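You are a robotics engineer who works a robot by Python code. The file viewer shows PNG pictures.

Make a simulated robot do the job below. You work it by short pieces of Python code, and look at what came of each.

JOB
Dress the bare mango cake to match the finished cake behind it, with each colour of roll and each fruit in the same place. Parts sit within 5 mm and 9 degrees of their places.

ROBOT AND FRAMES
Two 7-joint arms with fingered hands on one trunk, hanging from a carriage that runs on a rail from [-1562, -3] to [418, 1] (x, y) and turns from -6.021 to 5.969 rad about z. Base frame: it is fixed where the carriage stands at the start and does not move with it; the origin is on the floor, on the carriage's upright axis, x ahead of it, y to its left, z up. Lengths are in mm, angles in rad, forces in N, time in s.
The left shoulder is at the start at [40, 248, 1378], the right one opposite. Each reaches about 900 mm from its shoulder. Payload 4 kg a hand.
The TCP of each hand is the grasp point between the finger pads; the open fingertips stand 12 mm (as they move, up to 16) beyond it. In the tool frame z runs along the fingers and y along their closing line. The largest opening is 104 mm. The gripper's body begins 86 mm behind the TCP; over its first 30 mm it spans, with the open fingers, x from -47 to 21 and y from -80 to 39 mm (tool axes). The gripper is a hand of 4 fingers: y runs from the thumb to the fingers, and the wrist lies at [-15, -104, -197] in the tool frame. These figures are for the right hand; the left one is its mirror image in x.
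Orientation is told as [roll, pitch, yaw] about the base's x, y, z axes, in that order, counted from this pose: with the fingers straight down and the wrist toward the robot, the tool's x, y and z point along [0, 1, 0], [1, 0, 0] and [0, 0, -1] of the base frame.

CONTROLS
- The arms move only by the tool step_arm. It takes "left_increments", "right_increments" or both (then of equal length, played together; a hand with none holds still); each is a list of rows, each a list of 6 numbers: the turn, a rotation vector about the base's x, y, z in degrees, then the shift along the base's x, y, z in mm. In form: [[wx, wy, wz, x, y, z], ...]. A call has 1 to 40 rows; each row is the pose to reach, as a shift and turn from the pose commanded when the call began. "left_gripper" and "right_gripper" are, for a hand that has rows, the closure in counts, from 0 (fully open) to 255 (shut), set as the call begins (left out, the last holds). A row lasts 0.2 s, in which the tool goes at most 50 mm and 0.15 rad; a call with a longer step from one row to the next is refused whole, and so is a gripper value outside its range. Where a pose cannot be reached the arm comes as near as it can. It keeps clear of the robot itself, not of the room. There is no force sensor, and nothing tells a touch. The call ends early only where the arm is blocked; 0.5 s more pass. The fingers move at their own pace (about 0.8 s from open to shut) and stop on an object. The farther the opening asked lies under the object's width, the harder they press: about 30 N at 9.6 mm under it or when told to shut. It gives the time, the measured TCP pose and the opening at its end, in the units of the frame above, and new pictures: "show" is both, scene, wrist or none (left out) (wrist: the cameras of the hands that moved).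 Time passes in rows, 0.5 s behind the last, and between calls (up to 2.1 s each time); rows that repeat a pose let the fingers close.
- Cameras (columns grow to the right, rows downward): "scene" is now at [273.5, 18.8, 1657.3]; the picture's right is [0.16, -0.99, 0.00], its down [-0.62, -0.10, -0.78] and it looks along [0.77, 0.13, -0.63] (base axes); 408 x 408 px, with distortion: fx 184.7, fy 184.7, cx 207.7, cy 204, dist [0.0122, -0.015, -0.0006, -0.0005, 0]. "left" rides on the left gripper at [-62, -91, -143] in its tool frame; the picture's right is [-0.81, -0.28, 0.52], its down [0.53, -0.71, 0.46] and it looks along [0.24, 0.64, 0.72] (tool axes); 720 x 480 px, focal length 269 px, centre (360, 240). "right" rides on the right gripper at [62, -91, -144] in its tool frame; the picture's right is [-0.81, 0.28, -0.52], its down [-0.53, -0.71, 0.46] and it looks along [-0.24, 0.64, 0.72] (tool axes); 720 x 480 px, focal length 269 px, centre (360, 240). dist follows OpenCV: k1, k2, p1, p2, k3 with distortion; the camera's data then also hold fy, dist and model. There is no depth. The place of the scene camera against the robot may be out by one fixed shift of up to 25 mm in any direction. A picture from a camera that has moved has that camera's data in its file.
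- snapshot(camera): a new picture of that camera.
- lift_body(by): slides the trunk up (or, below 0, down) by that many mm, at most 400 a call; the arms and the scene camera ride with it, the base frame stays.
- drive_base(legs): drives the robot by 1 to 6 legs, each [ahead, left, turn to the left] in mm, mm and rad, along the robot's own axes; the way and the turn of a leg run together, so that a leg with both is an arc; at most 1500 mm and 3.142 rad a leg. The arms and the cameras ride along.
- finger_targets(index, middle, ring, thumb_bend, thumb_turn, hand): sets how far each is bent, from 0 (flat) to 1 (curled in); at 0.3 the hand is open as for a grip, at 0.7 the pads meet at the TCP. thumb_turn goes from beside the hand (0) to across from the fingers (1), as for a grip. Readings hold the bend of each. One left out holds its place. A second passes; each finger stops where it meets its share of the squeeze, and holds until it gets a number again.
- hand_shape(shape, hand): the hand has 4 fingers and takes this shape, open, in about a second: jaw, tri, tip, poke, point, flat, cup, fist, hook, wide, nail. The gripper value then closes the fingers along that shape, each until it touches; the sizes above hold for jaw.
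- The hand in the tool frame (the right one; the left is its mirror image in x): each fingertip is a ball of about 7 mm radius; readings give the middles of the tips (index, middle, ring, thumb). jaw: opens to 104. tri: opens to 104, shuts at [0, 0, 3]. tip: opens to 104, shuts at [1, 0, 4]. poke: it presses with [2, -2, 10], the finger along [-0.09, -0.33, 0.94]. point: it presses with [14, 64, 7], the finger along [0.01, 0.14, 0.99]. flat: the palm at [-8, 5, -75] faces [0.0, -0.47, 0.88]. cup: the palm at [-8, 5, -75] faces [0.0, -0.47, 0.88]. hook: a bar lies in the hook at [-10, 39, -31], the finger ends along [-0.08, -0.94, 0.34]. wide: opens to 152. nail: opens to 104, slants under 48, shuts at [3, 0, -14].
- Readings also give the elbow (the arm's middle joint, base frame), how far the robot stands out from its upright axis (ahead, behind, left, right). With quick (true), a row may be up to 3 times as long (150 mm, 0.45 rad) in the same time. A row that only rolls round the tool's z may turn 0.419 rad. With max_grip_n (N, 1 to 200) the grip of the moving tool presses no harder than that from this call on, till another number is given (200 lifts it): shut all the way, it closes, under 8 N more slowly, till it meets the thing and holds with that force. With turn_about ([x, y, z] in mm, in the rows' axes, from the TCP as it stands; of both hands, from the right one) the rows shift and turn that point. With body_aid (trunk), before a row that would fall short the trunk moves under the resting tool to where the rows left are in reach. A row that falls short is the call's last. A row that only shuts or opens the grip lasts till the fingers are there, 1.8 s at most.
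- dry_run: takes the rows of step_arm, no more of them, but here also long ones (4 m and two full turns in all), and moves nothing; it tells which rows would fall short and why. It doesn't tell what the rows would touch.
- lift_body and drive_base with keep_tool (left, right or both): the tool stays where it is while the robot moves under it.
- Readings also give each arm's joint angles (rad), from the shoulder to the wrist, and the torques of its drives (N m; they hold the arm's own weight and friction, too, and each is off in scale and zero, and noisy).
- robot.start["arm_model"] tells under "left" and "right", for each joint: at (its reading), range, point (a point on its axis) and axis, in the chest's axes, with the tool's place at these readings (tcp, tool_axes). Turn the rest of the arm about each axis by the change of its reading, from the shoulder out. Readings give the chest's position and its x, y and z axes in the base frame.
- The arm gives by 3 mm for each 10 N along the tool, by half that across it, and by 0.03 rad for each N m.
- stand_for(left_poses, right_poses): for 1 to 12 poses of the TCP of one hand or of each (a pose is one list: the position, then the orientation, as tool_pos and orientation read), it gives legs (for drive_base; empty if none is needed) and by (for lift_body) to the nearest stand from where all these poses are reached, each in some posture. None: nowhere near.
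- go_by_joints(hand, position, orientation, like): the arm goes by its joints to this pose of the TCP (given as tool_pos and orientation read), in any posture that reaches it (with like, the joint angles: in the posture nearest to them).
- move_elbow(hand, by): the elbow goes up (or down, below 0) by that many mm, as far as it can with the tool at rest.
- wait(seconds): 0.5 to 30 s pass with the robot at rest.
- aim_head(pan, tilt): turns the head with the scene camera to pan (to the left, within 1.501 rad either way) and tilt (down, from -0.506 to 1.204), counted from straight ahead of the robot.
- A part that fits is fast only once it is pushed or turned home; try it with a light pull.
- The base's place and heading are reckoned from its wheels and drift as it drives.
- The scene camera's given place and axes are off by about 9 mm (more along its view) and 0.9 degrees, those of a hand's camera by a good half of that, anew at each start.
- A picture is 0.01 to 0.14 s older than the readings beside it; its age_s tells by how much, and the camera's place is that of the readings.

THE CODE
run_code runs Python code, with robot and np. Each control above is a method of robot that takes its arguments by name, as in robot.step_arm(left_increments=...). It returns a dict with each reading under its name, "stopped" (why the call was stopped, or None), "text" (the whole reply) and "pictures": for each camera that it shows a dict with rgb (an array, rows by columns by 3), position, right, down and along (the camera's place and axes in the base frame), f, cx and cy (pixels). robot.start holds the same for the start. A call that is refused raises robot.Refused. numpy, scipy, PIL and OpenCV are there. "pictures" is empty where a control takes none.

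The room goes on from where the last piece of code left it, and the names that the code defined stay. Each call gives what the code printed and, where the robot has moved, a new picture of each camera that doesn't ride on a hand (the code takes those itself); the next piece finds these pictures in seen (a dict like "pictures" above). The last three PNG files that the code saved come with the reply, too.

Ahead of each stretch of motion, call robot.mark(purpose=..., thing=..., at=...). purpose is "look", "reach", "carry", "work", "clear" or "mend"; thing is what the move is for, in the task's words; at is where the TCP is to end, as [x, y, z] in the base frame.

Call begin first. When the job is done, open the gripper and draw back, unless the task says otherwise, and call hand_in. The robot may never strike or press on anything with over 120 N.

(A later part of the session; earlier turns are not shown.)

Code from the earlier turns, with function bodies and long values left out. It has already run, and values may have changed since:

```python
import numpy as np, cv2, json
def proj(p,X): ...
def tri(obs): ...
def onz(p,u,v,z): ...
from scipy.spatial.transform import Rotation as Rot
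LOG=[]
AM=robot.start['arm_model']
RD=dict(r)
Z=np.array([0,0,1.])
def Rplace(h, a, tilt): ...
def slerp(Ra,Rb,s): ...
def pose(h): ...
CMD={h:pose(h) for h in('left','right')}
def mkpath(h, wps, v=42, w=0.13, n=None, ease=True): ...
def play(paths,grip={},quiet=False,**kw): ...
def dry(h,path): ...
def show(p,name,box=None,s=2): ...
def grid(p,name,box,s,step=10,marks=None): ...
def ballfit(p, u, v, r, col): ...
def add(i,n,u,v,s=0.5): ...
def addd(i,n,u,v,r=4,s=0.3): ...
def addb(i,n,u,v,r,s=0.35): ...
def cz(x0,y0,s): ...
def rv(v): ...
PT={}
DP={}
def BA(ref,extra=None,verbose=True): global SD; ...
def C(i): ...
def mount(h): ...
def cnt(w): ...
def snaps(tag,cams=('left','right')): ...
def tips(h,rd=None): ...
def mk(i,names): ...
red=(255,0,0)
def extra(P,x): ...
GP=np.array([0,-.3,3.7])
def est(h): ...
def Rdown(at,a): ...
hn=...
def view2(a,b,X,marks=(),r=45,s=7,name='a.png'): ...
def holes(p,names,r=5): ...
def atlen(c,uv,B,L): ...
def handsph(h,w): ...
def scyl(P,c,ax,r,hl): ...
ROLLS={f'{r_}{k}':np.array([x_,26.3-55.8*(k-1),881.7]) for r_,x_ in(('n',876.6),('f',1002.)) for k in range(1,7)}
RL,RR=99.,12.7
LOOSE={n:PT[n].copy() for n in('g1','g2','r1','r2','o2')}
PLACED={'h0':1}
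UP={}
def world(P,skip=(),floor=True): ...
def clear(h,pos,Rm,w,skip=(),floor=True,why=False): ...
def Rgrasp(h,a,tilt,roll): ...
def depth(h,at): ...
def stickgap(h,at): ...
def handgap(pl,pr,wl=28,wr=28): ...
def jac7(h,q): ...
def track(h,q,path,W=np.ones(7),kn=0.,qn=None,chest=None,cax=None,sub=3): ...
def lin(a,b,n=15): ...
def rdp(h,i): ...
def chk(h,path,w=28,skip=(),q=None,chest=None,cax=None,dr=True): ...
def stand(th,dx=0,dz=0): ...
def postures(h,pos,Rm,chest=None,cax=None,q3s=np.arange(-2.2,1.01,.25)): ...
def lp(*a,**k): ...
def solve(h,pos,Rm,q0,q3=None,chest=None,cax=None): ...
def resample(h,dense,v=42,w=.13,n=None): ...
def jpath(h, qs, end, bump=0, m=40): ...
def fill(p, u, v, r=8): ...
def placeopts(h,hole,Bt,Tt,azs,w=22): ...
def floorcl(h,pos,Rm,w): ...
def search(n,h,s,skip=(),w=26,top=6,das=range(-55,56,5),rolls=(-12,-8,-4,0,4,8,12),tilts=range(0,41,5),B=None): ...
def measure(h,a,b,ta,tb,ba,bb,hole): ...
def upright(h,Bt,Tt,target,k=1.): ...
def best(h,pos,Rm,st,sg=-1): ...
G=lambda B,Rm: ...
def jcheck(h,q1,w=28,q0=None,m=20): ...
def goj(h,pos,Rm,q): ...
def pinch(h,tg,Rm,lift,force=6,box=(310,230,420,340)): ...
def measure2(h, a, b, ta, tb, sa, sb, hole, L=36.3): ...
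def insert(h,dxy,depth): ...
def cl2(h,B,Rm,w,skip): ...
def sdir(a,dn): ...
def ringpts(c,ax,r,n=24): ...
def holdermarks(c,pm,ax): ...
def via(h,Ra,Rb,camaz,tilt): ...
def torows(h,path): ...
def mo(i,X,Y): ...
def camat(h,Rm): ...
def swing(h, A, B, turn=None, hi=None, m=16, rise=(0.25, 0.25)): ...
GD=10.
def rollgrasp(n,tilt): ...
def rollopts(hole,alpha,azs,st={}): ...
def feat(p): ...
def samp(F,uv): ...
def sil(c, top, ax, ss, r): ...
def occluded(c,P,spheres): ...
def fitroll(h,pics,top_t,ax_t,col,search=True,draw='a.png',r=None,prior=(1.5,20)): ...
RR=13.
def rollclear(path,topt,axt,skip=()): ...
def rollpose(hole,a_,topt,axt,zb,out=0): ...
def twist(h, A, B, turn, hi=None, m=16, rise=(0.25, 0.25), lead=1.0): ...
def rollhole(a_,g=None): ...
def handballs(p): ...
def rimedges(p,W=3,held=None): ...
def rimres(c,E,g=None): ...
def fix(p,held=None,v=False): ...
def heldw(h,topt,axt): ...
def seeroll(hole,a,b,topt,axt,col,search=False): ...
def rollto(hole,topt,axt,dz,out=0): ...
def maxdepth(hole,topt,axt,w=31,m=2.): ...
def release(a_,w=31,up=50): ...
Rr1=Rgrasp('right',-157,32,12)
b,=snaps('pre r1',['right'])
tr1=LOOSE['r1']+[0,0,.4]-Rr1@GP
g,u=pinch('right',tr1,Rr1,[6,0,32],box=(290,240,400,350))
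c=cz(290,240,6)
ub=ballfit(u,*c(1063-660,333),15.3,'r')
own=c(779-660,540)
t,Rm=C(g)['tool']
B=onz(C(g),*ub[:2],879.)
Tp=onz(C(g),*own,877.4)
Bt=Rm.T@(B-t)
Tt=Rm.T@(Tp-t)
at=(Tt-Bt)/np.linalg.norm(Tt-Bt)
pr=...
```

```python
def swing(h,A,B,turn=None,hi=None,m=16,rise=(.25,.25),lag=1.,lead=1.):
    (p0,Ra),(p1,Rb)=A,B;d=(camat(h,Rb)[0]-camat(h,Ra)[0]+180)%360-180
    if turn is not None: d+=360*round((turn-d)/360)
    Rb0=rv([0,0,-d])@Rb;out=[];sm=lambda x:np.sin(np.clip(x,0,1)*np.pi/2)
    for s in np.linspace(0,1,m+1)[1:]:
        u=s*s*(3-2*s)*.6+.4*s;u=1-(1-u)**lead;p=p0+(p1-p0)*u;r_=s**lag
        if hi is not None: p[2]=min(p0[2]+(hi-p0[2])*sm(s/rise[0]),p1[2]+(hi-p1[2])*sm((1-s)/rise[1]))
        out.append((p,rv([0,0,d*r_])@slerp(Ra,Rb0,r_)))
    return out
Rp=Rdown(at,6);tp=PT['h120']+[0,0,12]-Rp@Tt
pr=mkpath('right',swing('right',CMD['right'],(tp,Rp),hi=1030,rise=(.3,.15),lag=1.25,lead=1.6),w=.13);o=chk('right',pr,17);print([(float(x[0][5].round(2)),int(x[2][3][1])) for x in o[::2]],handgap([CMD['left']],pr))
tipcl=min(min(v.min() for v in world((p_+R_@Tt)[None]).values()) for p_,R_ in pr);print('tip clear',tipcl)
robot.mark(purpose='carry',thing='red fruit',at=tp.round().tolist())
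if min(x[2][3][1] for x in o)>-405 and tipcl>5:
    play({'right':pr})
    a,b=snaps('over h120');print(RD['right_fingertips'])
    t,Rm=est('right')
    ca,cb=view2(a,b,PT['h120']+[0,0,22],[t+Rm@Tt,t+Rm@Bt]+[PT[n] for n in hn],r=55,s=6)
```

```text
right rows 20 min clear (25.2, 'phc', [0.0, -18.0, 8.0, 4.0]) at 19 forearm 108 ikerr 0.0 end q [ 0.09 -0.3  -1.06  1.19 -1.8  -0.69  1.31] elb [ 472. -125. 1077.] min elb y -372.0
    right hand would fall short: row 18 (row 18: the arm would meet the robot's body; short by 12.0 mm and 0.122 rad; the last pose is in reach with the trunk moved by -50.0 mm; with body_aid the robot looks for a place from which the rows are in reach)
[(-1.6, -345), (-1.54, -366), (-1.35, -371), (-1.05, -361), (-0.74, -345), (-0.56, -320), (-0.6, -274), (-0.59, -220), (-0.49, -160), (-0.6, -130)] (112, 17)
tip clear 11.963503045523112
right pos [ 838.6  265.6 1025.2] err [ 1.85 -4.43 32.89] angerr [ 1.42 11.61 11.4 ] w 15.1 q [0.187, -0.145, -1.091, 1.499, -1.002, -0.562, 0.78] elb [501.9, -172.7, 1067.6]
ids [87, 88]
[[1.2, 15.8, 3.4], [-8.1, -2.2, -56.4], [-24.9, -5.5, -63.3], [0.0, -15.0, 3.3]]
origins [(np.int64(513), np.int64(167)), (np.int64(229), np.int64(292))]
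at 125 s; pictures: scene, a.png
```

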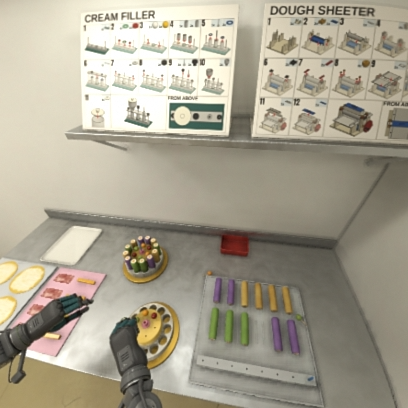

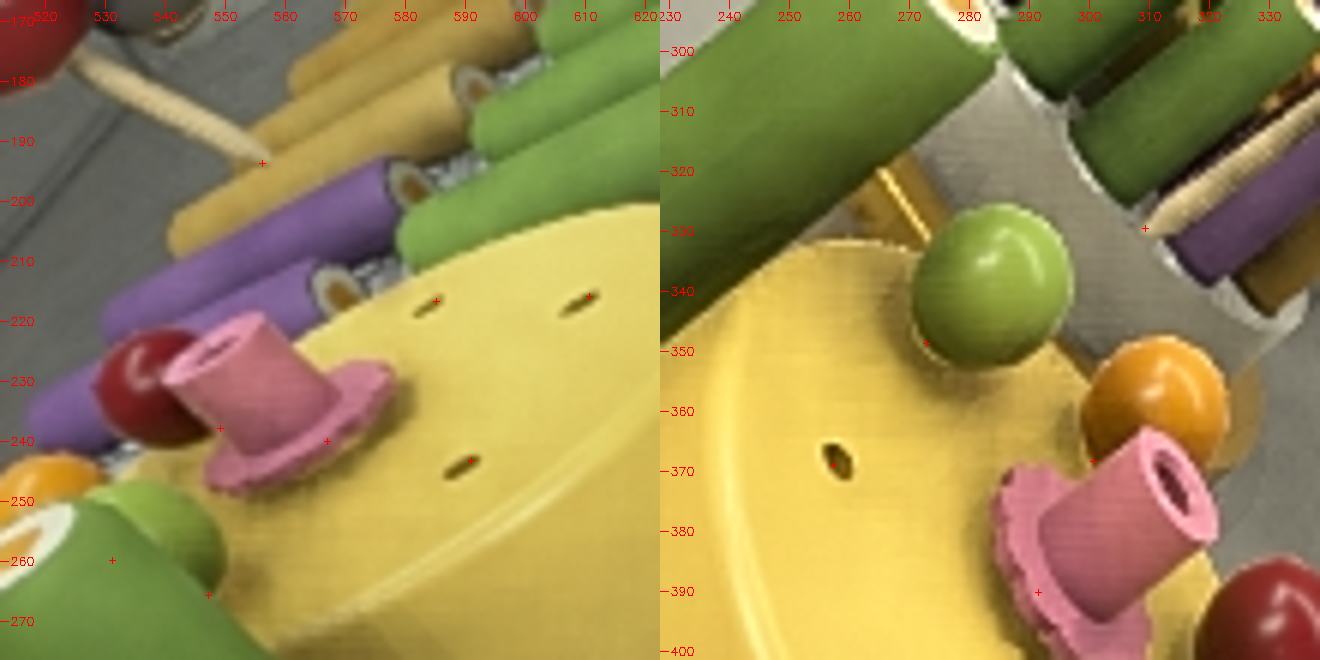

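```python
print(RD['text'][:600]);print(RD['text'][-500:])
CMD['right']=est('right')
_play=play
def play(paths,grip={},quiet=False,**kw):
    ok=_play(paths,grip,quiet,**kw)
    for h in paths:
        p_,R_=pose(h)
        if np.linalg.norm(p_-CMD[h][0])>6 or Rot.from_matrix(R_@CMD[h][1].T).magnitude()>.04:
            print('FELL SHORT',h,RD['text'][:300]);CMD[h]=pose(h);ok=False
    return ok
def reach(h,path):
    s=dry(h,path).split('\n')[0]
    if 'every row is in reach' not in s: print('DRY:',s);return False
    return True
for a_ in(6,12,18):
    Rp=Rdown(at,a_);tp=PT['h120']+[0,0,12]-Rp@Tt
    pr=mkpath('right',[(tp,Rp),(tp-[0,0,24],Rp)],v=20,w=.08);print(a_,reach('right',pr));chk('right',pr,17,dr=False);lp('right',tp-[0,0,24],Rp,q3s=[-1.2,-1.5,-1.8])
```

```text
t: 124.8
left_tool_pos: [863.8, 421.5, 1040.7]
left_orientation: [0.322, -0.896, -0.917]
left_width: 20.3
left_shape: tip
left_bend: [0.62, 0.93, 0.95, 0.63, 1.0]
left_fingertips: [[-0.8, 16.9, 3.6], [9.3, -2.6, -47.2], [25.3, -7.5, -55.3], [0.3, -18.0, 2.5]]
left_joint angles: [0.105, 1.508, -0.92, 1.634, 0.763, 0.915, 0.234]
left_joint torques: [7.19, 14.31, 6.38, 1.55, 0.32, 0.72, 0.02]
left_elbow: [451.5, 575.1, 1337.2]
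right_tool_pos: [838.6, 265.6, 1025.2]
right_orientation: [-0.438, -0.751, 0.957]
right_width: 15.1
right_shape: tip
right_bend: [0.63, 0.99, 1.0, 0.66, 1.0]
right_fingerti
: [501.9, -172.7, 1067.6]
right hand out of reach, approached as far as the arm can: row 18 (row 18: the arm would meet the robot's body; short by 11.0 mm and 0.122 rad)
right joints allow a turn about the tool's z of: [0.0, -2.618]
trunk travel left (down, up): [-500.0, 263.0]
robot x, y, heading: [395.1, -1.2, -0.001]
stands out: [494.0, 94.0, 645.0, 312.0]
chest position: [389.7, 0.7, 1378.3]
chest axes: [[1.0, 0.0, -0.0001], [0.0, 1.0, 0.0], [0.0001, 0.0, 1.0]]
head pan, tilt: [0.164, 0.681]
6 True
right rows 7 min clear (2.9, 'cake', [0.0, -25.0, -12.0, 11.0]) at 6 forearm 128 ikerr 0.0 end q [ 0.21 -0.27 -1.19  1.08 -1.7  -0.81  1.4 ] elb [ 503. -133. 1082.] min elb y -168.0
   [ 0.21 -0.27 -1.2   1.08 -1.69 -0.81  1.4 ] margin 0.13 elb [ 504. -134. 1082.] wr [632. 184. 996.]
   [ 0.21 -0.27 -1.2   1.09  1.45  0.81 -1.74] margin 0.13 elb [ 504. -134. 1082.] wr [632. 184. 996.]
   [ 0.43 -0.22 -1.5   1.08 -1.33 -1.02  1.41] margin 0.18 elb [ 562. -147. 1098.] wr [632. 184. 996.]
   [ 0.43 -0.22 -1.5   1.09  1.81  1.02 -1.73] margin 0.18 elb [ 562. -147. 1098.] wr [632. 184. 996.]
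   [ 0.66 -0.24 -1.8   1.08 -1.01 -1.21  1.5 ] margin 0.16 elb [ 613. -142. 1131.] wr [632. 184. 996.]
   [ 0.66 -0.24 -1.8   1.09  2.13  1.21 -1.64] margin 0.16 elb [ 613. -142. 1131.] wr [632. 184. 996.]
12 True
right rows 6 min clear (2.9, 'cake', [0.0, -25.0, -12.0, 11.0]) at 5 forearm 125 ikerr 0.0 end q [ 0.22 -0.21 -1.19  1.16 -1.69 -0.69  1.42] elb [ 508. -154. 1076.] min elb y -170.0
   [ 0.22 -0.2  -1.2   1.16 -1.68 -0.7   1.41] margin 0.20 elb [ 509. -154. 1076.] wr [643. 162. 996.]
   [ 0.22 -0.2  -1.2   1.16  1.46  0.7  -1.73] margin 0.20 elb [ 509. -154. 1076.] wr [643. 162. 996.]
   [ 0.45 -0.15 -1.5   1.16 -1.34 -0.91  1.43] margin 0.25 elb [ 570. -168. 1095.] wr [643. 162. 996.]
   [ 0.45 -0.15 -1.5   1.16  1.8   0.92 -1.71] margin 0.25 elb [ 570. -168. 1095.] wr [643. 162. 996.]
   [ 0.69 -0.17 -1.8   1.16 -1.04 -1.11  1.52] margin 0.23 elb [ 624. -163. 1130.] wr [643. 162. 996.]
   [ 0.69 -0.17 -1.8   1.16  2.1   1.11 -1.62] margin 0.23 elb [ 624. -163. 1130.] wr [643. 162. 996.]
18 True
right rows 6 min clear (2.4, 'cake', [0.0, -28.0, -18.0, 12.0]) at 5 forearm 114 ikerr 0.0 end q [ 0.24 -0.14 -1.19  1.21 -1.69 -0.58  1.45] elb [ 516. -173. 1073.] min elb y -174.0
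   [ 0.24 -0.14 -1.2   1.21 -1.69 -0.59  1.45] margin 0.26 elb [ 517. -173. 1073.] wr [655. 142. 996.]
   [ 0.24 -0.14 -1.2   1.21  1.46  0.59 -1.69] margin 0.26 elb [ 517. -173. 1073.] wr [655. 142. 996.]
   [ 0.48 -0.09 -1.5   1.21 -1.36 -0.81  1.47] margin 0.31 elb [ 579. -188. 1095.] wr [655. 142. 996.]
   [ 0.48 -0.09 -1.5   1.21  1.78  0.81 -1.67] margin 0.31 elb [ 579. -188. 1095.] wr [655. 142. 996.]
   [ 0.71 -0.11 -1.8   1.21 -1.08 -1.01  1.56] margin 0.29 elb [ 633. -183. 1132.] wr [655. 142. 996.]
   [ 0.71 -0.11 -1.8   1.21  2.06  1.01 -1.58] margin 0.29 elb [ 633. -183. 1132.] wr [655. 142. 996.]
at 125 s; pictures: scene
```

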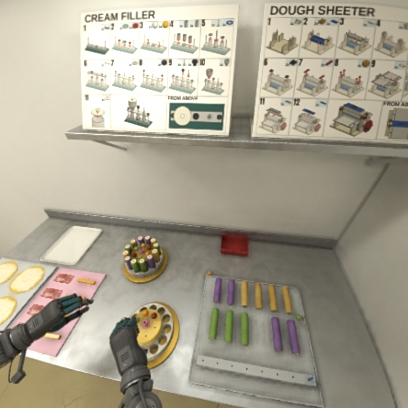

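```python
holes(a,['h120','h180','h240'],4);holes(b,['h120'],7);fix(a);fix(b);CMD['right']=est('right')
Bt,Tt=measure2('right',a,b,ca(271,163),cb(1142,236),ca(80,65),ub[:2],PT['h120']);at=(Tt-Bt)/36.3;print(Bt,Tt)
Rp=Rdown(at,14);tp=PT['h120']+[0,0,9]-Rp@Tt
pr=mkpath('right',[(tp+[0,0,10],slerp(CMD['right'][1],Rp,.9)),(tp,Rp)],v=20,w=.08)
if reach('right',pr):
    play({'right':pr})
    a,b=snaps('over h120');print(RD['right_fingertips']);holes(a,['h120','h180','h240'],4);fix(a);fix(b)
    t,Rm=est('right');print(t+Rm@Tt-PT['h120'])
    ca,cb=view2(a,b,PT['h120']+[0,0,18],[t+Rm@Tt,t+Rm@Bt]+[PT[n] for n in hn],r=45,s=7)
```

```text
fix left 155 edges 3 pts [-0.73 -0.7   0.05 -0.02  0.03 -0.04] med 0.21
fix right 67 edges 1 pts [-0.66 -0.11 -0.37  0.01  0.02 -0.01] med 0.21
tip-hole [-8.8  -4.06 43.92] [0.2, 0.2] dir [-0.29 -0.03 -0.96] lean 17.0
[0.26 1.81 7.28] [ 16.17 -27.03  22.55]
right pos [836.3 267.9 988.6] err [ 1.93 -1.04 -0.59] angerr [-0.31 -0.31  0.03] w 13.8 q [0.346, -0.134, -1.365, 1.192, -1.621, -0.817, 1.478] elb [546.5, -175.7, 1081.8]
ids [89, 90]
[[0.2, 15.7, 4.3], [-7.5, -2.8, -54.3], [-25.0, -4.4, -61.8], [-0.3, -13.8, 3.2]]
fix left 155 edges 3 pts [-0.64 -0.74  0.01 -0.02  0.03 -0.04] med 0.23
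fix right 79 edges 0 pts [-0.16 -0.49  0.27  0.01 -0.01  0.01] med 0.21
[ 1.62 -2.4   7.81]
origins [(np.int64(526), np.int64(181)), (np.int64(275), np.int64(272))]
at 127 s; pictures: scene, a.png
```

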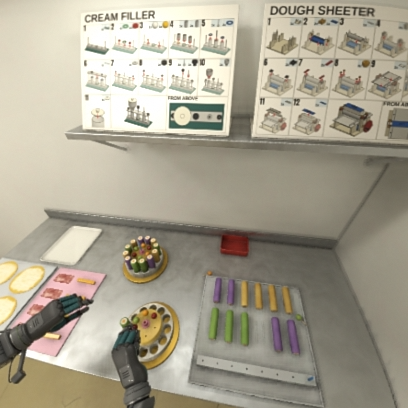

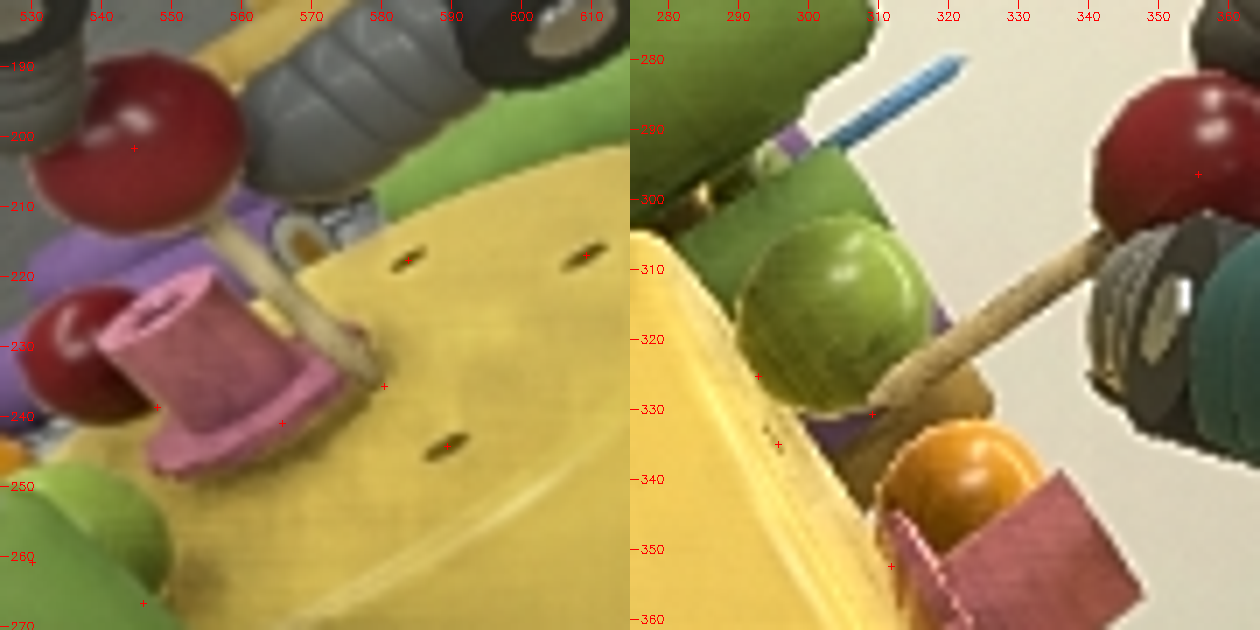

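```python
add(b['id'],'h120',*cb(771,436),.5);fix(b)
u2=ballfit(b,*ub[:2],15.3,'r');ua=ballfit(a,*ca(137,145),14,'r');print(ub,u2,ua)
Bt,Tt=measure('right',a,b,ca(381,388),cb(871,403),ua[:2],u2[:2],'h120');print(Bt,Tt)
play({'right':mkpath('right',[upright('right',Bt,Tt,PT['h120']+[0,0,3.2],.6)],n=2)})
a,b=snaps('at h120');holes(a,['h180','h240'],4);fix(a);fix(b)
t,Rm=est('right');print(t+Rm@Tt-PT['h120'])
ca,cb=view2(a,b,PT['h120']+[0,0,12],[t+Rm@Tt,t+Rm@Bt,PT['h120']],r=40,s=8)
```

```text
fix right 79 edges 1 pts [-0.31 -0.7   0.33  0.03  0.   -0.02] med 0.02
(np.float64(356.67930017778076), np.float64(295.6556840062651), np.float64(0.05175161425085939)) (np.float64(354.3106534202026), np.float64(295.7432872028117), np.float64(0.04635701496084915)) (np.float64(544.8174817112832), np.float64(201.21918675998432), np.float64(0.03697134301682929))
tip-hole [ 1.53 -1.65  8.19] [0.1, 0.1] ball-hole [ 0.9  -1.68 44.04] [0.4, 0.4] len 35.8 lean 1.0
[1.03 1.99 7.13] [ 16.76 -26.23  22.67]
right pos [833.3 269.3 984.4] err [ 0.06 -1.31  0.13] angerr [-0.35 -0.36 -0.02] w 13.8 q [0.379, -0.136, -1.414, 1.176, -1.566, -0.85, 1.484] elb [552.7, -173.3, 1084.2]
ids [91, 92]
skip h240
fix left 155 edges 1 pts [-0.68 -0.71  0.03 -0.01  0.03 -0.05] med 0.22
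fix right 80 edges 0 pts [ 0.22 -0.76 -0.2  -0.01 -0.01  0.  ] med 0.08
[-1.09  0.7   3.6 ]
origins [(np.int64(537), np.int64(192)), (np.int64(280), np.int64(282))]
at 127 s; pictures: scene, a.png
```

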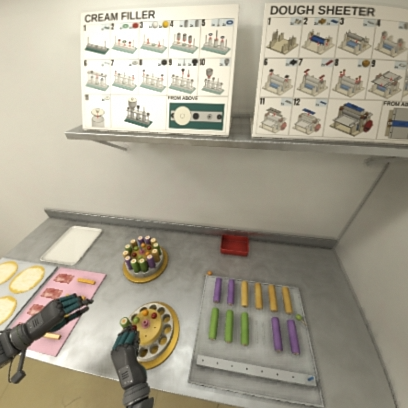

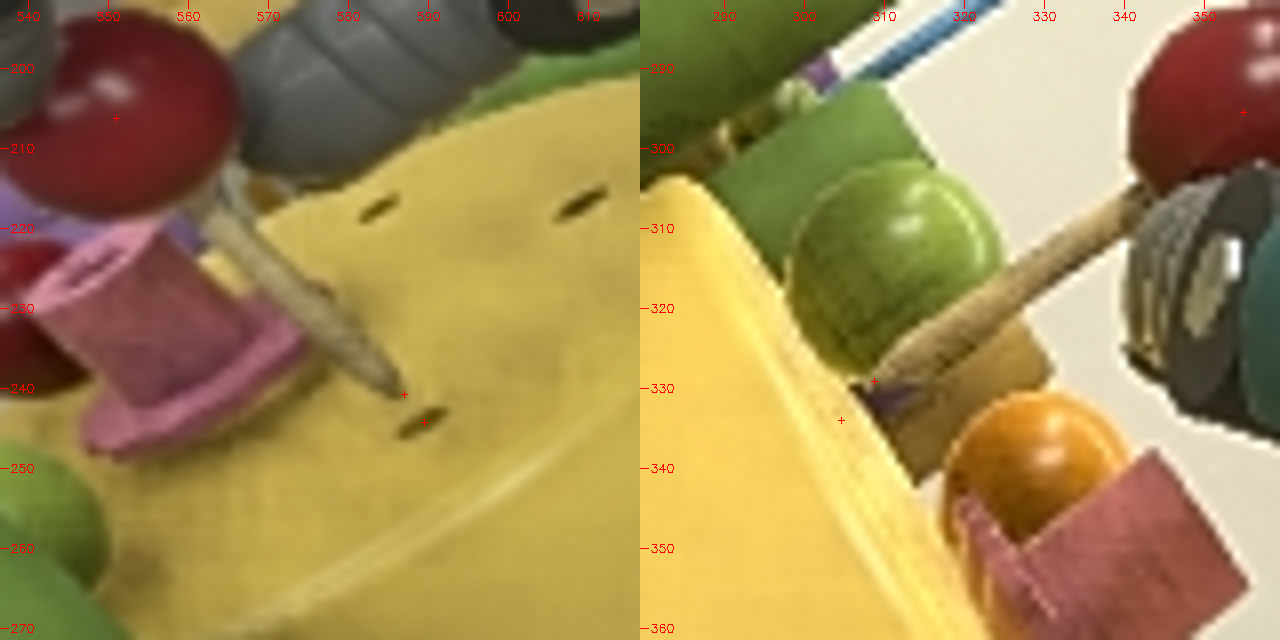

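```python
for nme,hole,r_ in(('gA','h60',13.5),('oA','h0',11)):
    X_=PT[hole]+[0,0,9.9]
    for i in(90,92):
        uv=proj(C(i),X_);f_=ballfit(LOG[i],*uv,r_,nme[0]);print(nme,i,np.array(f_[:2])-uv)
X_,e=tri([(C(a),*ca(402,396)),(C(b),*cb(871,382))]);print(X_-PT['h120'],e)
```

```text
gA 90 [-0.51 -0.52]
gA 92 [-0.25 -0.17]
oA 90 [-0.43 -3.91]
oA 92 [0.61 0.52]
[-0.87  0.78  3.46] [0.1, 0.1]
at 127 s; pictures: none, as the robot has not moved
```

```python
robot.mark(purpose='work',thing='red fruit into its hole',at=(t+[0,0,-15]).round().tolist())
insert('right',[.8,-.6],14.8)
a,b=snaps('in h120');fix(a);fix(b);t,Rm=est('right');print(t+Rm@Tt-PT['h120'],RD['right_width'],'thumb side',-Rm[:,1],clear('right',t,Rm,17,(),True,True))
view2(a,b,PT['h120']+[0,0,14],[t+Rm@Bt,PT['h120']],r=40,s=8);
```

```text
right pos [834.1 269.  970. ] err [ 0.06 -1.01  0.53] angerr [-0.41 -0.34  0.15] w 13.8 q [0.424, -0.145, -1.487, 1.117, -1.532, -0.904, 1.545] elb [561.0, -169.6, 1091.3]
ids [93, 94]
fix left 155 edges 0 pts [-0.74 -0.61  0.06 -0.02  0.04 -0.05] med 0.21
fix right 109 edges 0 pts [ 0.18 -0.4   0.18  0.03 -0.03 -0.  ] med 0.21
[ -0.31   0.3  -10.92] 13.8 thumb side [-0.24 -0.56 -0.79] (1.6, 'cake', [0.0, -28.0, -18.0, 12.0])
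origins [(np.int64(535), np.int64(190)), (np.int64(301), np.int64(265))]
at 128 s; pictures: scene, a.png
```

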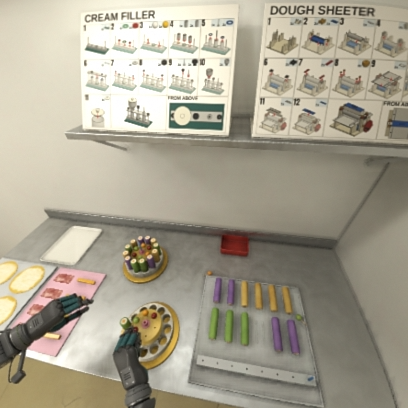

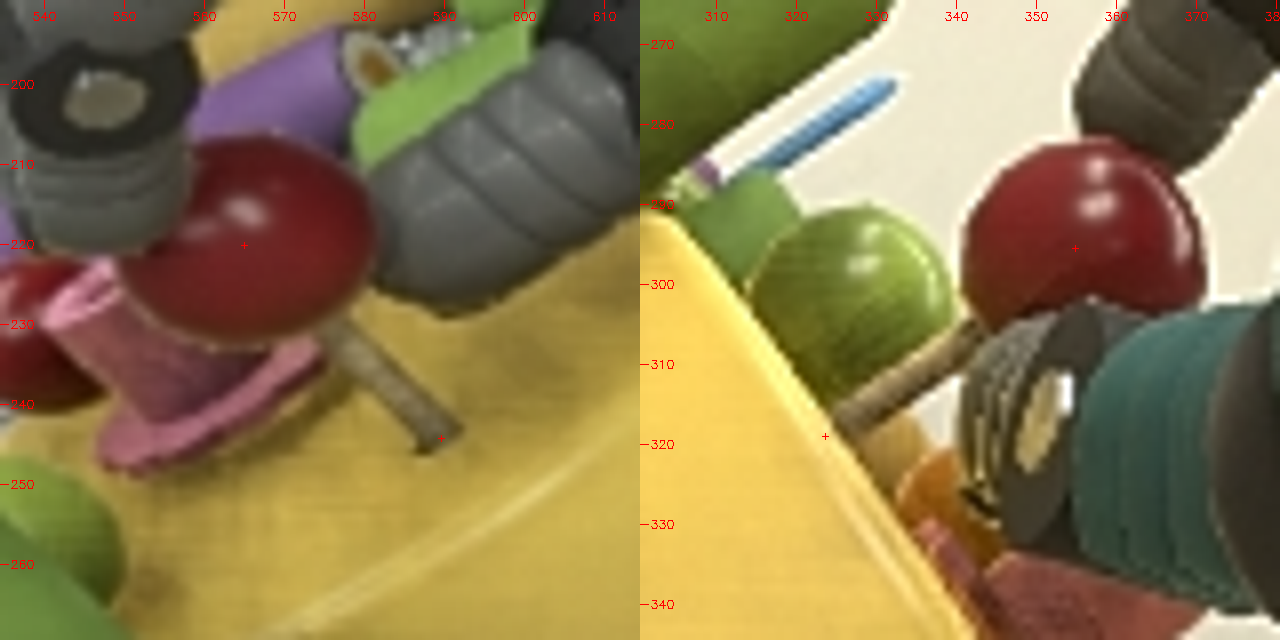

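```python
robot.mark(purpose='clear',thing='red fruit',at=(t+[-30,-12,45]).round().tolist())
p0,Rc=CMD['right']
pr=[(p0+[-5,-2,1.5],Rc),(p0+[-13,-5,5],Rc),(p0+[-23,-8,18],Rc),(p0+[-30,-12,45],Rc)]
if reach('right',pr):
    play({'right':[CMD['right']]},grip={'right':cnt(23)},quiet=True);print(RD['right_width'])
    play({'right':pr})
    a,b=snaps('after h120');PLACED['h120']=1;fix(a);fix(b)
    view2(a,b,PT['h120']+[0,0,10],[PT['h120']+[0,0,9.8]],r=40,s=8)
```

```text
22.4
right pos [ 803.7  255.3 1014.9] err [-0.34 -2.71  0.43] angerr [-0.5  -0.26  0.14] w 22.5 q [0.421, -0.045, -1.515, 1.4, -1.384, -0.949, 1.321] elb [563.4, -203.2, 1081.0]
ids [95, 96]
fix left 155 edges 0 pts [-0.62 -0.58  0.15 -0.02  0.03 -0.04] med 0.22
fix right 80 edges 0 pts [ 0.04  0.01  0.32  0.02 -0.01 -0.01] med 0.15
origins [(np.int64(539), np.int64(194)), (np.int64(234), np.int64(303))]
at 131 s; pictures: scene, a.png
```

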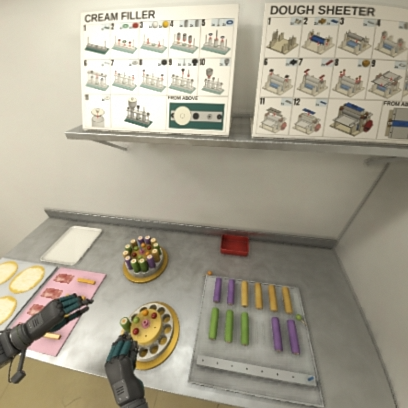

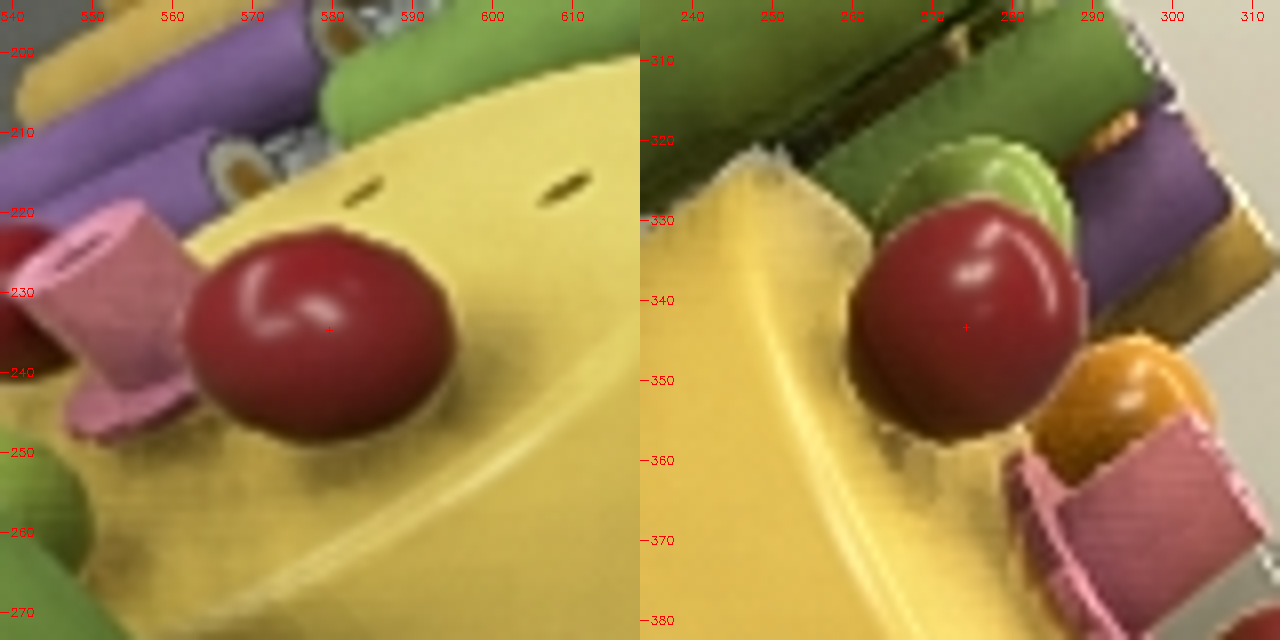

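View /tmp

```text
4.0K	/tmp
```

```python
import inspect, time
X=np.array([1.,0,0])
import os;print(os.getcwd())
a,b=snaps('now');s_,=snaps('now',['scene'])
show(s_,'s.png',None,2.6);show(a,'a.png',None,1.6);show(b,'b.png',None,1.6)
print(RD['text'])
```

```text
/workdir/runs/start0
ids [97, 98]
ids [99]
t: 131.1
left_tool_pos: [863.6, 421.5, 1040.7]
left_orientation: [0.322, -0.896, -0.917]
left_width: 20.3
left_shape: tip
left_bend: [0.62, 0.93, 0.95, 0.63, 1.0]
left_fingertips: [[-0.8, 16.9, 3.6], [9.3, -2.6, -47.2], [25.3, -7.5, -55.3], [0.3, -18.0, 2.5]]
left_joint angles: [0.105, 1.51, -0.92, 1.634, 0.764, 0.915, 0.234]
left_joint torques: [7.38, 14.96, 6.85, 1.08, 0.41, 0.78, -0.03]
left_elbow: [451.5, 575.1, 1337.2]
right_tool_pos: [803.7, 255.3, 1014.9]
right_orientation: [-0.803, -0.907, 1.164]
right_width: 22.5
right_shape: tip
right_bend: [0.6, 0.93, 0.95, 0.61, 1.0]
right_fingertips: [[0.2, 19.2, 4.8], [-9.9, -3.7, -47.2], [-25.8, -7.1, -55.7], [-0.1, -19.7, 2.7]]
right_joint angles: [0.421, -0.045, -1.515, 1.4, -1.384, -0.949, 1.321]
right_joint torques: [8.85, -9.24, 3.49, 6.62, -0.72, -0.31, 0.13]
right_elbow: [563.4, -203.2, 1081.0]
right joints allow a turn about the tool's z of: [0.175, -2.793]
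trunk travel left (down, up): [-500.0, 263.0]
robot x, y, heading: [395.1, -1.2, -0.001]
stands out: [494.0, 94.0, 645.0, 307.0]
chest position: [389.6, 0.7, 1377.9]
chest axes: [[1.0, 0.0, -0.0002], [0.0, 1.0, 0.0001], [0.0002, -0.0001, 1.0]]
head pan, tilt: [0.164, 0.681]
at 131 s; pictures: s.png, a.png, b.png
```

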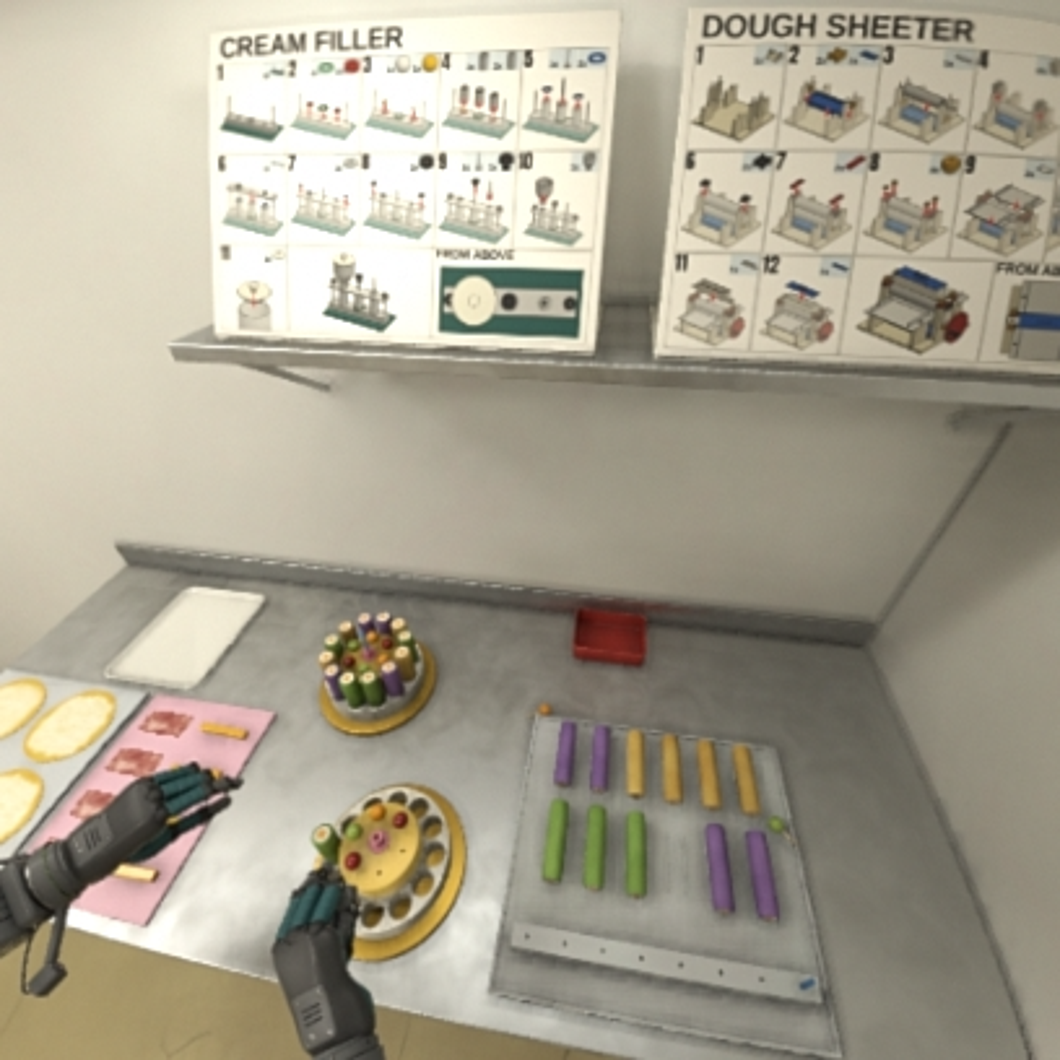

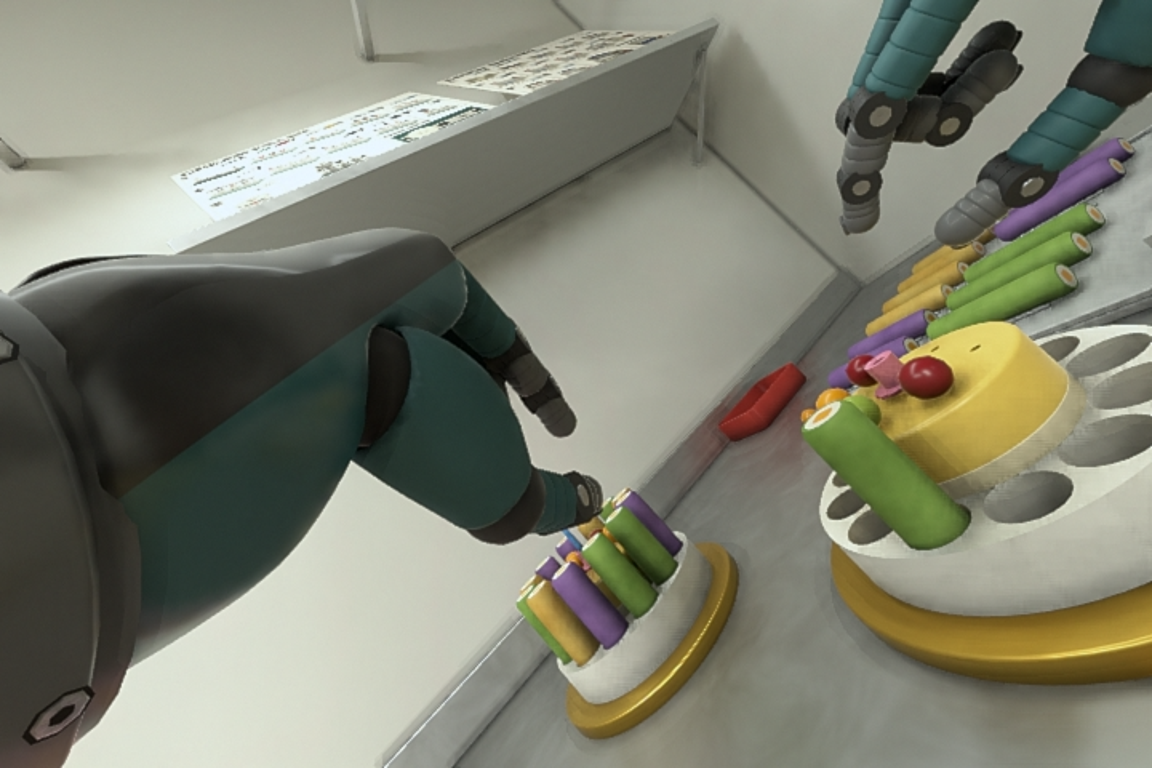

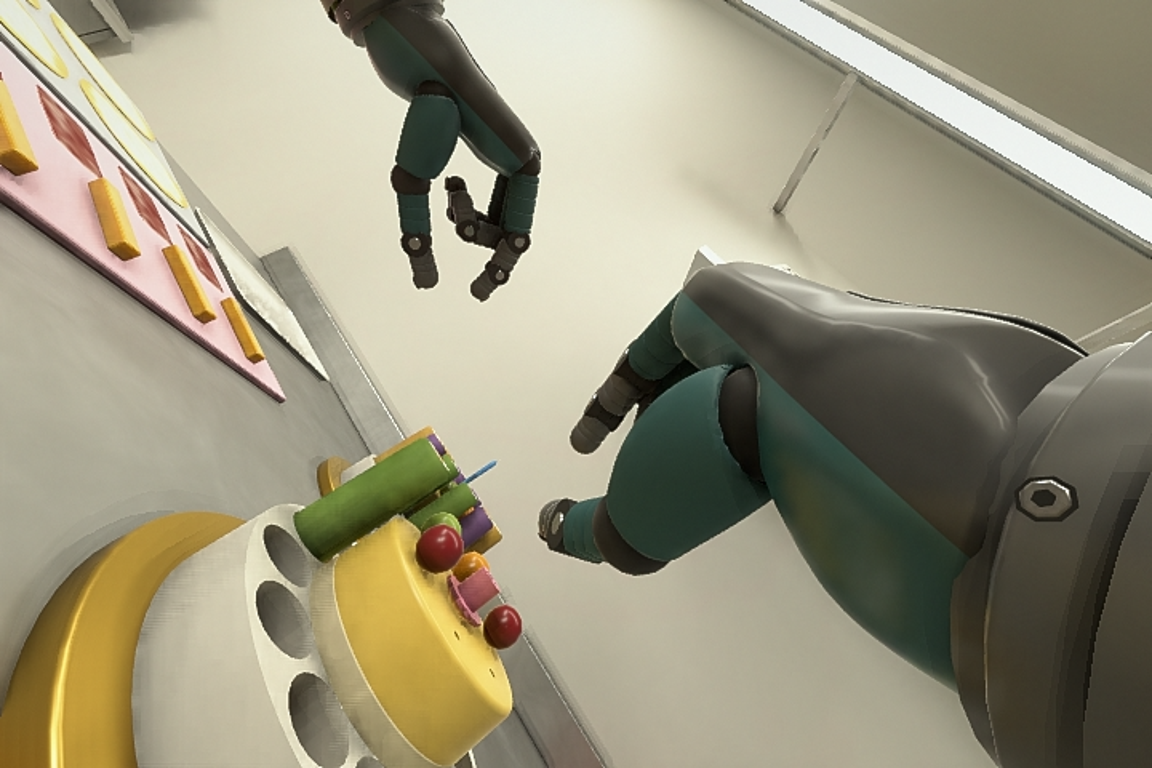

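```python
m=AM['right']
for i in range(7): print(i,m['at'][i],m['point'][i],m['axis'][i])
print(m['tcp'],m['tool_axes'],RL,RR)
def insdepth(hole,a_,alpha,gd=10,w=32):
    Rp=Rplace('right',a_,alpha);base=rollhole(hole);base[2]=972.4-gd
    S=handsph('right',w);dz=np.arange(0,32.)
    P=(base-Rp@GP+S[:,:3]@Rp.T)[None]+dz[:,None,None]*Z
    D=world(P);mm=np.minimum.reduce([(v-S[:,3]).min(1) for v in D.values()])
    bad=np.nonzero(mm<2)[0]
    return int(31-(bad.max()+1 if len(bad) else 0))
UP0=dict(UP);PL0=dict(PLACED)
seq=[68,38,8,-22,128,-52,158,-82,-172,-142,-112]
azs=list(range(-30,131,10))
for alpha in(40,55,66):
    UP.clear();UP.update(UP0);PLACED.clear();PLACED.update(PL0)
    print('alpha',alpha,'    ',' '.join('%4d'%x for x in azs))
    for k,hh in enumerate(seq):
        if k==5: PLACED['h180']=1;PLACED['h240']=1
        print('%12d '%hh,' '.join('%4d'%insdepth(hh,x,alpha) for x in azs));UP[hh]='x'
UP.clear();UP.update(UP0);PLACED.clear();PLACED.update(PL0)
for n in('n6','n1','f6','f1'):
    print(n,[(t,clear('right',*rollgrasp(n,t),33,(n,),True,True)[:2]) for t in(20,30,35,40,45,50)])
```

```text
0 0.55955 [40.0, -176.5, 0.0] [0.0, -1.0, 0.0]
1 0.47473 [40.0, -248.3, 0.0] [-0.8475, 0.0, -0.5308]
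2 -0.31154 [86.0, -292.8, -73.4] [0.4721, -0.4571, -0.7538]
3 1.98845 [220.3, -388.2, -232.7] [0.0289, -0.8466, 0.5314]
4 0.42481 [313.6, -348.7, -174.9] [0.6138, 0.4346, 0.659]
5 -1.7284 [460.3, -244.9, -17.4] [0.3515, -0.898, 0.2648]
6 0.45571 [493.4, -244.9, -61.3] [0.6018, 0.0, -0.7987]
[564.8, -229.9, -214.6] [[0.0, 1.0, 0.0], [1.0, 0.0, 0.0], [0.0, 0.0, -1.0]] 99.0 13.0
alpha 40       -30  -20  -10    0   10   20   30   40   50   60   70   80   90  100  110  120  130
          68    25   27   29   31   31   31   25   19   16   14   14   14   14   14   14   17   27
          38    25   27   29   25   19   16   14   14   14   14   14   14   17   31   31   29   27
           8    25   19   16   14   14   14   14   14   14   17   27   26   26   28   31   31   31
         -22    14   14   14   14   14   14   17   31   31   29   27   26   26   28   31   31   31
         128    17   31   31   28   25   25   25   27   29   31   31   14   14   14   14   14   14
         -52    14   14   14   17   27   26   26   28   31   31   31   31   31   31   14   14   14
         158    14   14   14   17   31   31   31   31   31   28   25   25   25   27   14   14   14
         -82    17   31   31   29   27   26   26   28   31   31   31   14   14   14   14   14   14
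        -172    14   14   14   14   14   14   17   31   31   28   25   25   25   27   29   31   31
        -142    25   19   16   14   14   14   14   14   14   17   31   31   31   31   31   28   25
        -112    26   28   31   25   19   16   14   14   14   14   14   14   14   14   14   16   19
alpha 55       -30  -20  -10    0   10   20   30   40   50   60   70   80   90  100  110  120  130
          68    25   25   27   29   31   29   21   17   15   14   14   14   14   14   14   17   26
          38    25   25   27   21   17   15   14   14   14   14   14   14   17   31   29   27   26
           8    21   17   15   14   14   14   14   14   14   17   26   25   26   28   31   31   31
         -22    14   14   14   14   14   14   17   31   29   27   26   25   26   28   31   31   31
         128    17   31   31   28   26   25   25   25   27   29   31   15   14   13   13   13   13
         -52    14   14   14   17   26   25   26   28   31   31   31   31   31   31   15   14   13
         158    14   14   14   17   31   31   31   31   31   28   26   25   25   25   15   14   13
         -82    17   31   29   27   26   25   26   28   31   31   31   15   14   13   13   13   13
        -172    14   14   14   14   14   14   17   31   31   28   26   25   25   25   27   29   31
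        -142    21   17   15   14   14   14   14   14   14   17   31   31   31   29   29   28   26
        -112    26   28   29   21   17   15   14   14   14   14   13   13   13   13   14   16   17
alpha 66       -30  -20  -10    0   10   20   30   40   50   60   70   80   90  100  110  120  130
          68    23   24   25   26   29   24   18   16   15   14   14   14   14   14   14   17   24
          38    24   24   24   18   16   15   14   14   14   14   14   14   17   30   27   25   24
           8    18   16   15   14   14   14   14   14   14   17   24   25   26   28   30   31   31
         -22    14   14   14   14   14   14   17   30   27   25   24   25   26   28   31   31   31
         128    17   31   31   29   26   25   24   24   25   26   30   15   14   13   13   13   13
         -52    14   14   14   17   24   25   26   28   30   31   31   31   31   31   15   14   13
         158    14   14   14   17   31   31   31   31   31   28   26   25   24   24   15   14   13
         -82    17   30   27   25   24   25   26   28   31   31   31   15   14   13   13   13   13
        -172    14   14   14   14   14   14   17   31   31   29   26   25   24   24   25   26   29
        -142    18   16   15   14   14   14   14   14   14   17   31   31   27   23   23   24   26
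        -112    26   26   24   18   16   15   14   14   14   14   13   13   13   13   14   14   16
n6 [(20, (3.9, 'n5')), (30, (-3.6, 'candle')), (35, (-9.0, 'candle')), (40, (-15.3, 'candle')), (45, (-19.7, 'candle')), (50, (-19.2, 'candle'))]
n1 [(20, (4.1, 'n2')), (30, (3.7, 'n2')), (35, (2.7, 'rack')), (40, (-1.4, 'rack')), (45, (-7.1, 'rack')), (50, (-12.5, 'rack'))]
f6 [(20, (1.3, 'g2')), (30, (-0.0, 'g2')), (35, (-3.5, 'n6')), (40, (-7.3, 'n6')), (45, (-11.1, 'n6')), (50, (-15.4, 'n6'))]
f1 [(20, (4.1, 'f2')), (30, (0.2, 'n1')), (35, (-3.5, 'n1')), (40, (-7.3, 'n1')), (45, (-11.1, 'n1')), (50, (-15.4, 'n1'))]
at 131 s; pictures: none, as the robot has not moved
```

```python
sag=5.5
tg,Rg=rollgrasp('n6',20)
TOPT=Rg.T@(ROLLS['n6']-tg);AXT=Rg.T@sdir(0,sag);TOPT=GP-GD*AXT
print(TOPT,AXT)
rgR=np.array(AM['right']['range'])
def dens(A,wps,v=42,w=.14):
    keep=CMD['right'];CMD['right']=A;p=mkpath('right',wps,v,w);CMD['right']=keep;return p
def summ(o):
    Q=np.array([x[0] for x in o]);mg=np.minimum(Q-rgR[:,0],rgR[:,1]-Q);k=np.unravel_index(mg.argmin(),mg.shape)
    return 'err %.1f marg %.2f(j%d) min|q6| %.2f elby %d..%d step %.2f'%(max(x[1] for x in o),mg.min(),k[1]+1,np.abs(Q[:,5]).min(),min(x[2][3][1] for x in o),max(x[2][3][1] for x in o),np.abs(np.diff(Q,axis=0)).max()),Q[-1].round(1).tolist()
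for nm,st in(('now',stand(0)),('turn.35,-90',stand(.35,22,-90)),('turn.35,0',stand(.35,22,0))):
    print(nm)
    for n in('n6','f6','n1','f1'): print('  ',n,best('right',*rollgrasp(n,20),st))
    for hh,a_ in((68,0),(38,-10),(8,70),(-22,50),(128,40),(-52,50),(158,50),(-82,40),(-172,60),(-142,70),(-112,-10)):
        print('  ',hh,a_,best('right',*rollpose(hh,a_,TOPT,AXT,900),st))
```

```text
[-9.03 -0.3  -0.61] [0.9  0.   0.43]
now
   n6 ([0.1, 0.2, -0.4, 1.7, -0.6, -1.6, 2.0], 0.37, [480.0, -285.0, 1058.0])
   f6 ([0.5, 0.1, -0.4, 1.2, -0.5, -1.5, 2.1], 0.47, [596.0, -258.0, 1098.0])
   n1 ([0.5, -0.2, -1.0, 1.0, -0.3, -1.9, 2.6], 0.14, [598.0, -150.0, 1116.0])
   f1 None
   68 0 ([0.8, -0.3, -1.6, 1.1, -0.4, -0.7, 0.1], 0.12, [648.0, -128.0, 1168.0])
   38 -10 ([0.8, -0.3, -1.6, 1.0, -0.4, -0.9, 0.2], 0.06, [647.0, -111.0, 1177.0])
   8 70 None
   -22 50 ([0.7, -0.0, -1.0, 1.1, 1.7, -0.8, -2.6], 0.4, [650.0, -220.0, 1139.0])
   128 40 ([0.9, 0.0, -1.6, 1.3, 0.9, -0.2, -1.2], 0.42, [679.0, -223.0, 1170.0])
   -52 50 ([0.6, 0.1, -1.0, 1.2, 1.7, -0.8, -2.5], 0.48, [635.0, -256.0, 1125.0])
   158 50 ([0.9, 0.1, -1.6, 1.4, 1.8, -0.2, -2.2], 0.52, [684.0, -255.0, 1174.0])
   -82 40 ([0.5, 0.2, -1.0, 1.5, 1.3, -0.6, -2.2], 0.59, [594.0, -284.0, 1099.0])
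   -172 60 ([0.7, 0.2, -1.3, 1.4, 1.8, -0.6, -2.5], 0.52, [646.0, -273.0, 1136.0])
   -142 70 ([0.6, 0.1, -1.0, 1.3, -1.4, 1.1, 0.5], 0.5, [623.0, -254.0, 1116.0])
   -112 -10 ([0.7, 0.0, -1.6, 1.6, -0.5, -1.1, 0.1], 0.45, [636.0, -233.0, 1126.0])
turn.35,-90
   n6 ([-0.2, -0.3, 0.2, 2.2, -0.9, -1.6, 1.6], 0.14, [464.0, -160.0, 975.0])
   f6 ([0.1, -0.0, 0.2, 1.8, -0.7, -1.7, 1.7], 0.34, [594.0, -197.0, 968.0])
   n1 ([1.3, 0.3, -1.9, 1.7, 1.1, -1.9, -2.8], 0.1, [847.0, -192.0, 1201.0])
   f1 ([1.4, 0.3, -1.9, 1.3, -2.1, 1.8, 0.0], 0.24, [849.0, -179.0, 1213.0])
   68 0 ([1.0, 0.1, -1.6, 1.6, -0.2, -1.2, 0.2], 0.53, [802.0, -132.0, 1123.0])
   38 -10 ([1.1, 0.1, -1.6, 1.6, -0.2, -1.3, 0.3], 0.5, [802.0, -123.0, 1129.0])
   8 70 ([0.6, 0.3, -0.7, 1.4, 1.7, -1.1, -2.4], 0.57, [756.0, -215.0, 1049.0])
   -22 50 ([0.5, 0.4, -0.7, 1.8, 1.3, -0.8, -2.0], 0.76, [720.0, -272.0, 1026.0])
   128 40 ([0.5, 0.3, -1.0, 1.9, 0.5, -0.7, -1.2], 0.62, [705.0, -229.0, 1011.0])
   -52 50 ([0.4, 0.5, -0.7, 1.9, 1.3, -0.7, -2.0], 0.65, [711.0, -306.0, 1028.0])
   158 50 ([0.2, 0.2, -0.7, 2.0, 0.8, -0.9, -1.8], 0.55, [629.0, -226.0, 976.0])
   -82 40 ([0.3, 0.5, -0.7, 2.1, 0.9, -0.7, -1.6], 0.45, [674.0, -322.0, 1012.0])
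   -172 60 ([0.3, 0.3, -0.7, 2.0, 1.2, -0.9, -2.0], 0.54, [664.0, -270.0, 993.0])
   -142 70 ([0.4, 0.5, -0.7, 1.9, 1.5, -1.0, -2.2], 0.6, [699.0, -298.0, 1018.0])
   -112 -10 ([0.2, 0.1, -1.0, 2.0, -0.7, -1.2, -0.4], 0.48, [602.0, -210.0, 969.0])
turn.35,0
   n6 ([-0.3, 0.3, -0.1, 2.0, -0.5, -1.7, 2.2], 0.3, [502.0, -330.0, 1073.0])
   f6 ([0.1, -0.0, 0.2, 1.6, -0.7, -1.5, 1.8], 0.38, [581.0, -202.0, 1056.0])
   n1 ([0.1, -0.2, -0.4, 1.5, -0.9, -1.8, 2.3], 0.16, [554.0, -117.0, 1069.0])
   f1 ([1.2, 0.2, -1.9, 1.1, -2.2, 1.6, -0.0], 0.37, [825.0, -153.0, 1247.0])
   68 0 ([0.9, 0.1, -1.6, 1.4, -0.4, -1.1, 0.3], 0.49, [765.0, -133.0, 1165.0])
   38 -10 ([0.9, 0.1, -1.6, 1.4, -0.4, -1.2, 0.3], 0.46, [766.0, -121.0, 1170.0])
   8 70 ([0.6, 0.2, -0.7, 1.2, -1.4, 1.1, 0.5], 0.62, [736.0, -199.0, 1123.0])
   -22 50 ([0.4, 0.4, -0.7, 1.6, 1.4, -0.7, -2.3], 0.7, [693.0, -261.0, 1096.0])
   128 40 ([0.3, 0.3, -1.0, 1.7, 0.5, -0.5, -1.4], 0.66, [672.0, -230.0, 1083.0])
   -52 50 ([0.3, 0.4, -0.7, 1.7, 1.4, -0.7, -2.3], 0.73, [681.0, -294.0, 1097.0])
   158 50 ([0.1, 0.2, -0.7, 1.8, 1.0, -0.7, -2.1], 0.57, [603.0, -232.0, 1059.0])
   -82 40 ([0.1, 0.5, -0.7, 1.9, 1.0, -0.5, -1.9], 0.65, [640.0, -315.0, 1085.0])
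   -172 60 ([0.2, 0.3, -0.7, 1.8, 1.3, -0.8, -2.3], 0.71, [632.0, -268.0, 1071.0])
   -142 70 ([0.3, 0.4, -0.7, 1.7, 1.6, -1.0, -2.5], 0.51, [667.0, -288.0, 1089.0])
   -112 -10 ([0.1, 0.2, -1.0, 1.8, -0.9, -1.0, -0.2], 0.55, [582.0, -226.0, 1056.0])
at 131 s; pictures: none, as the robot has not moved
```

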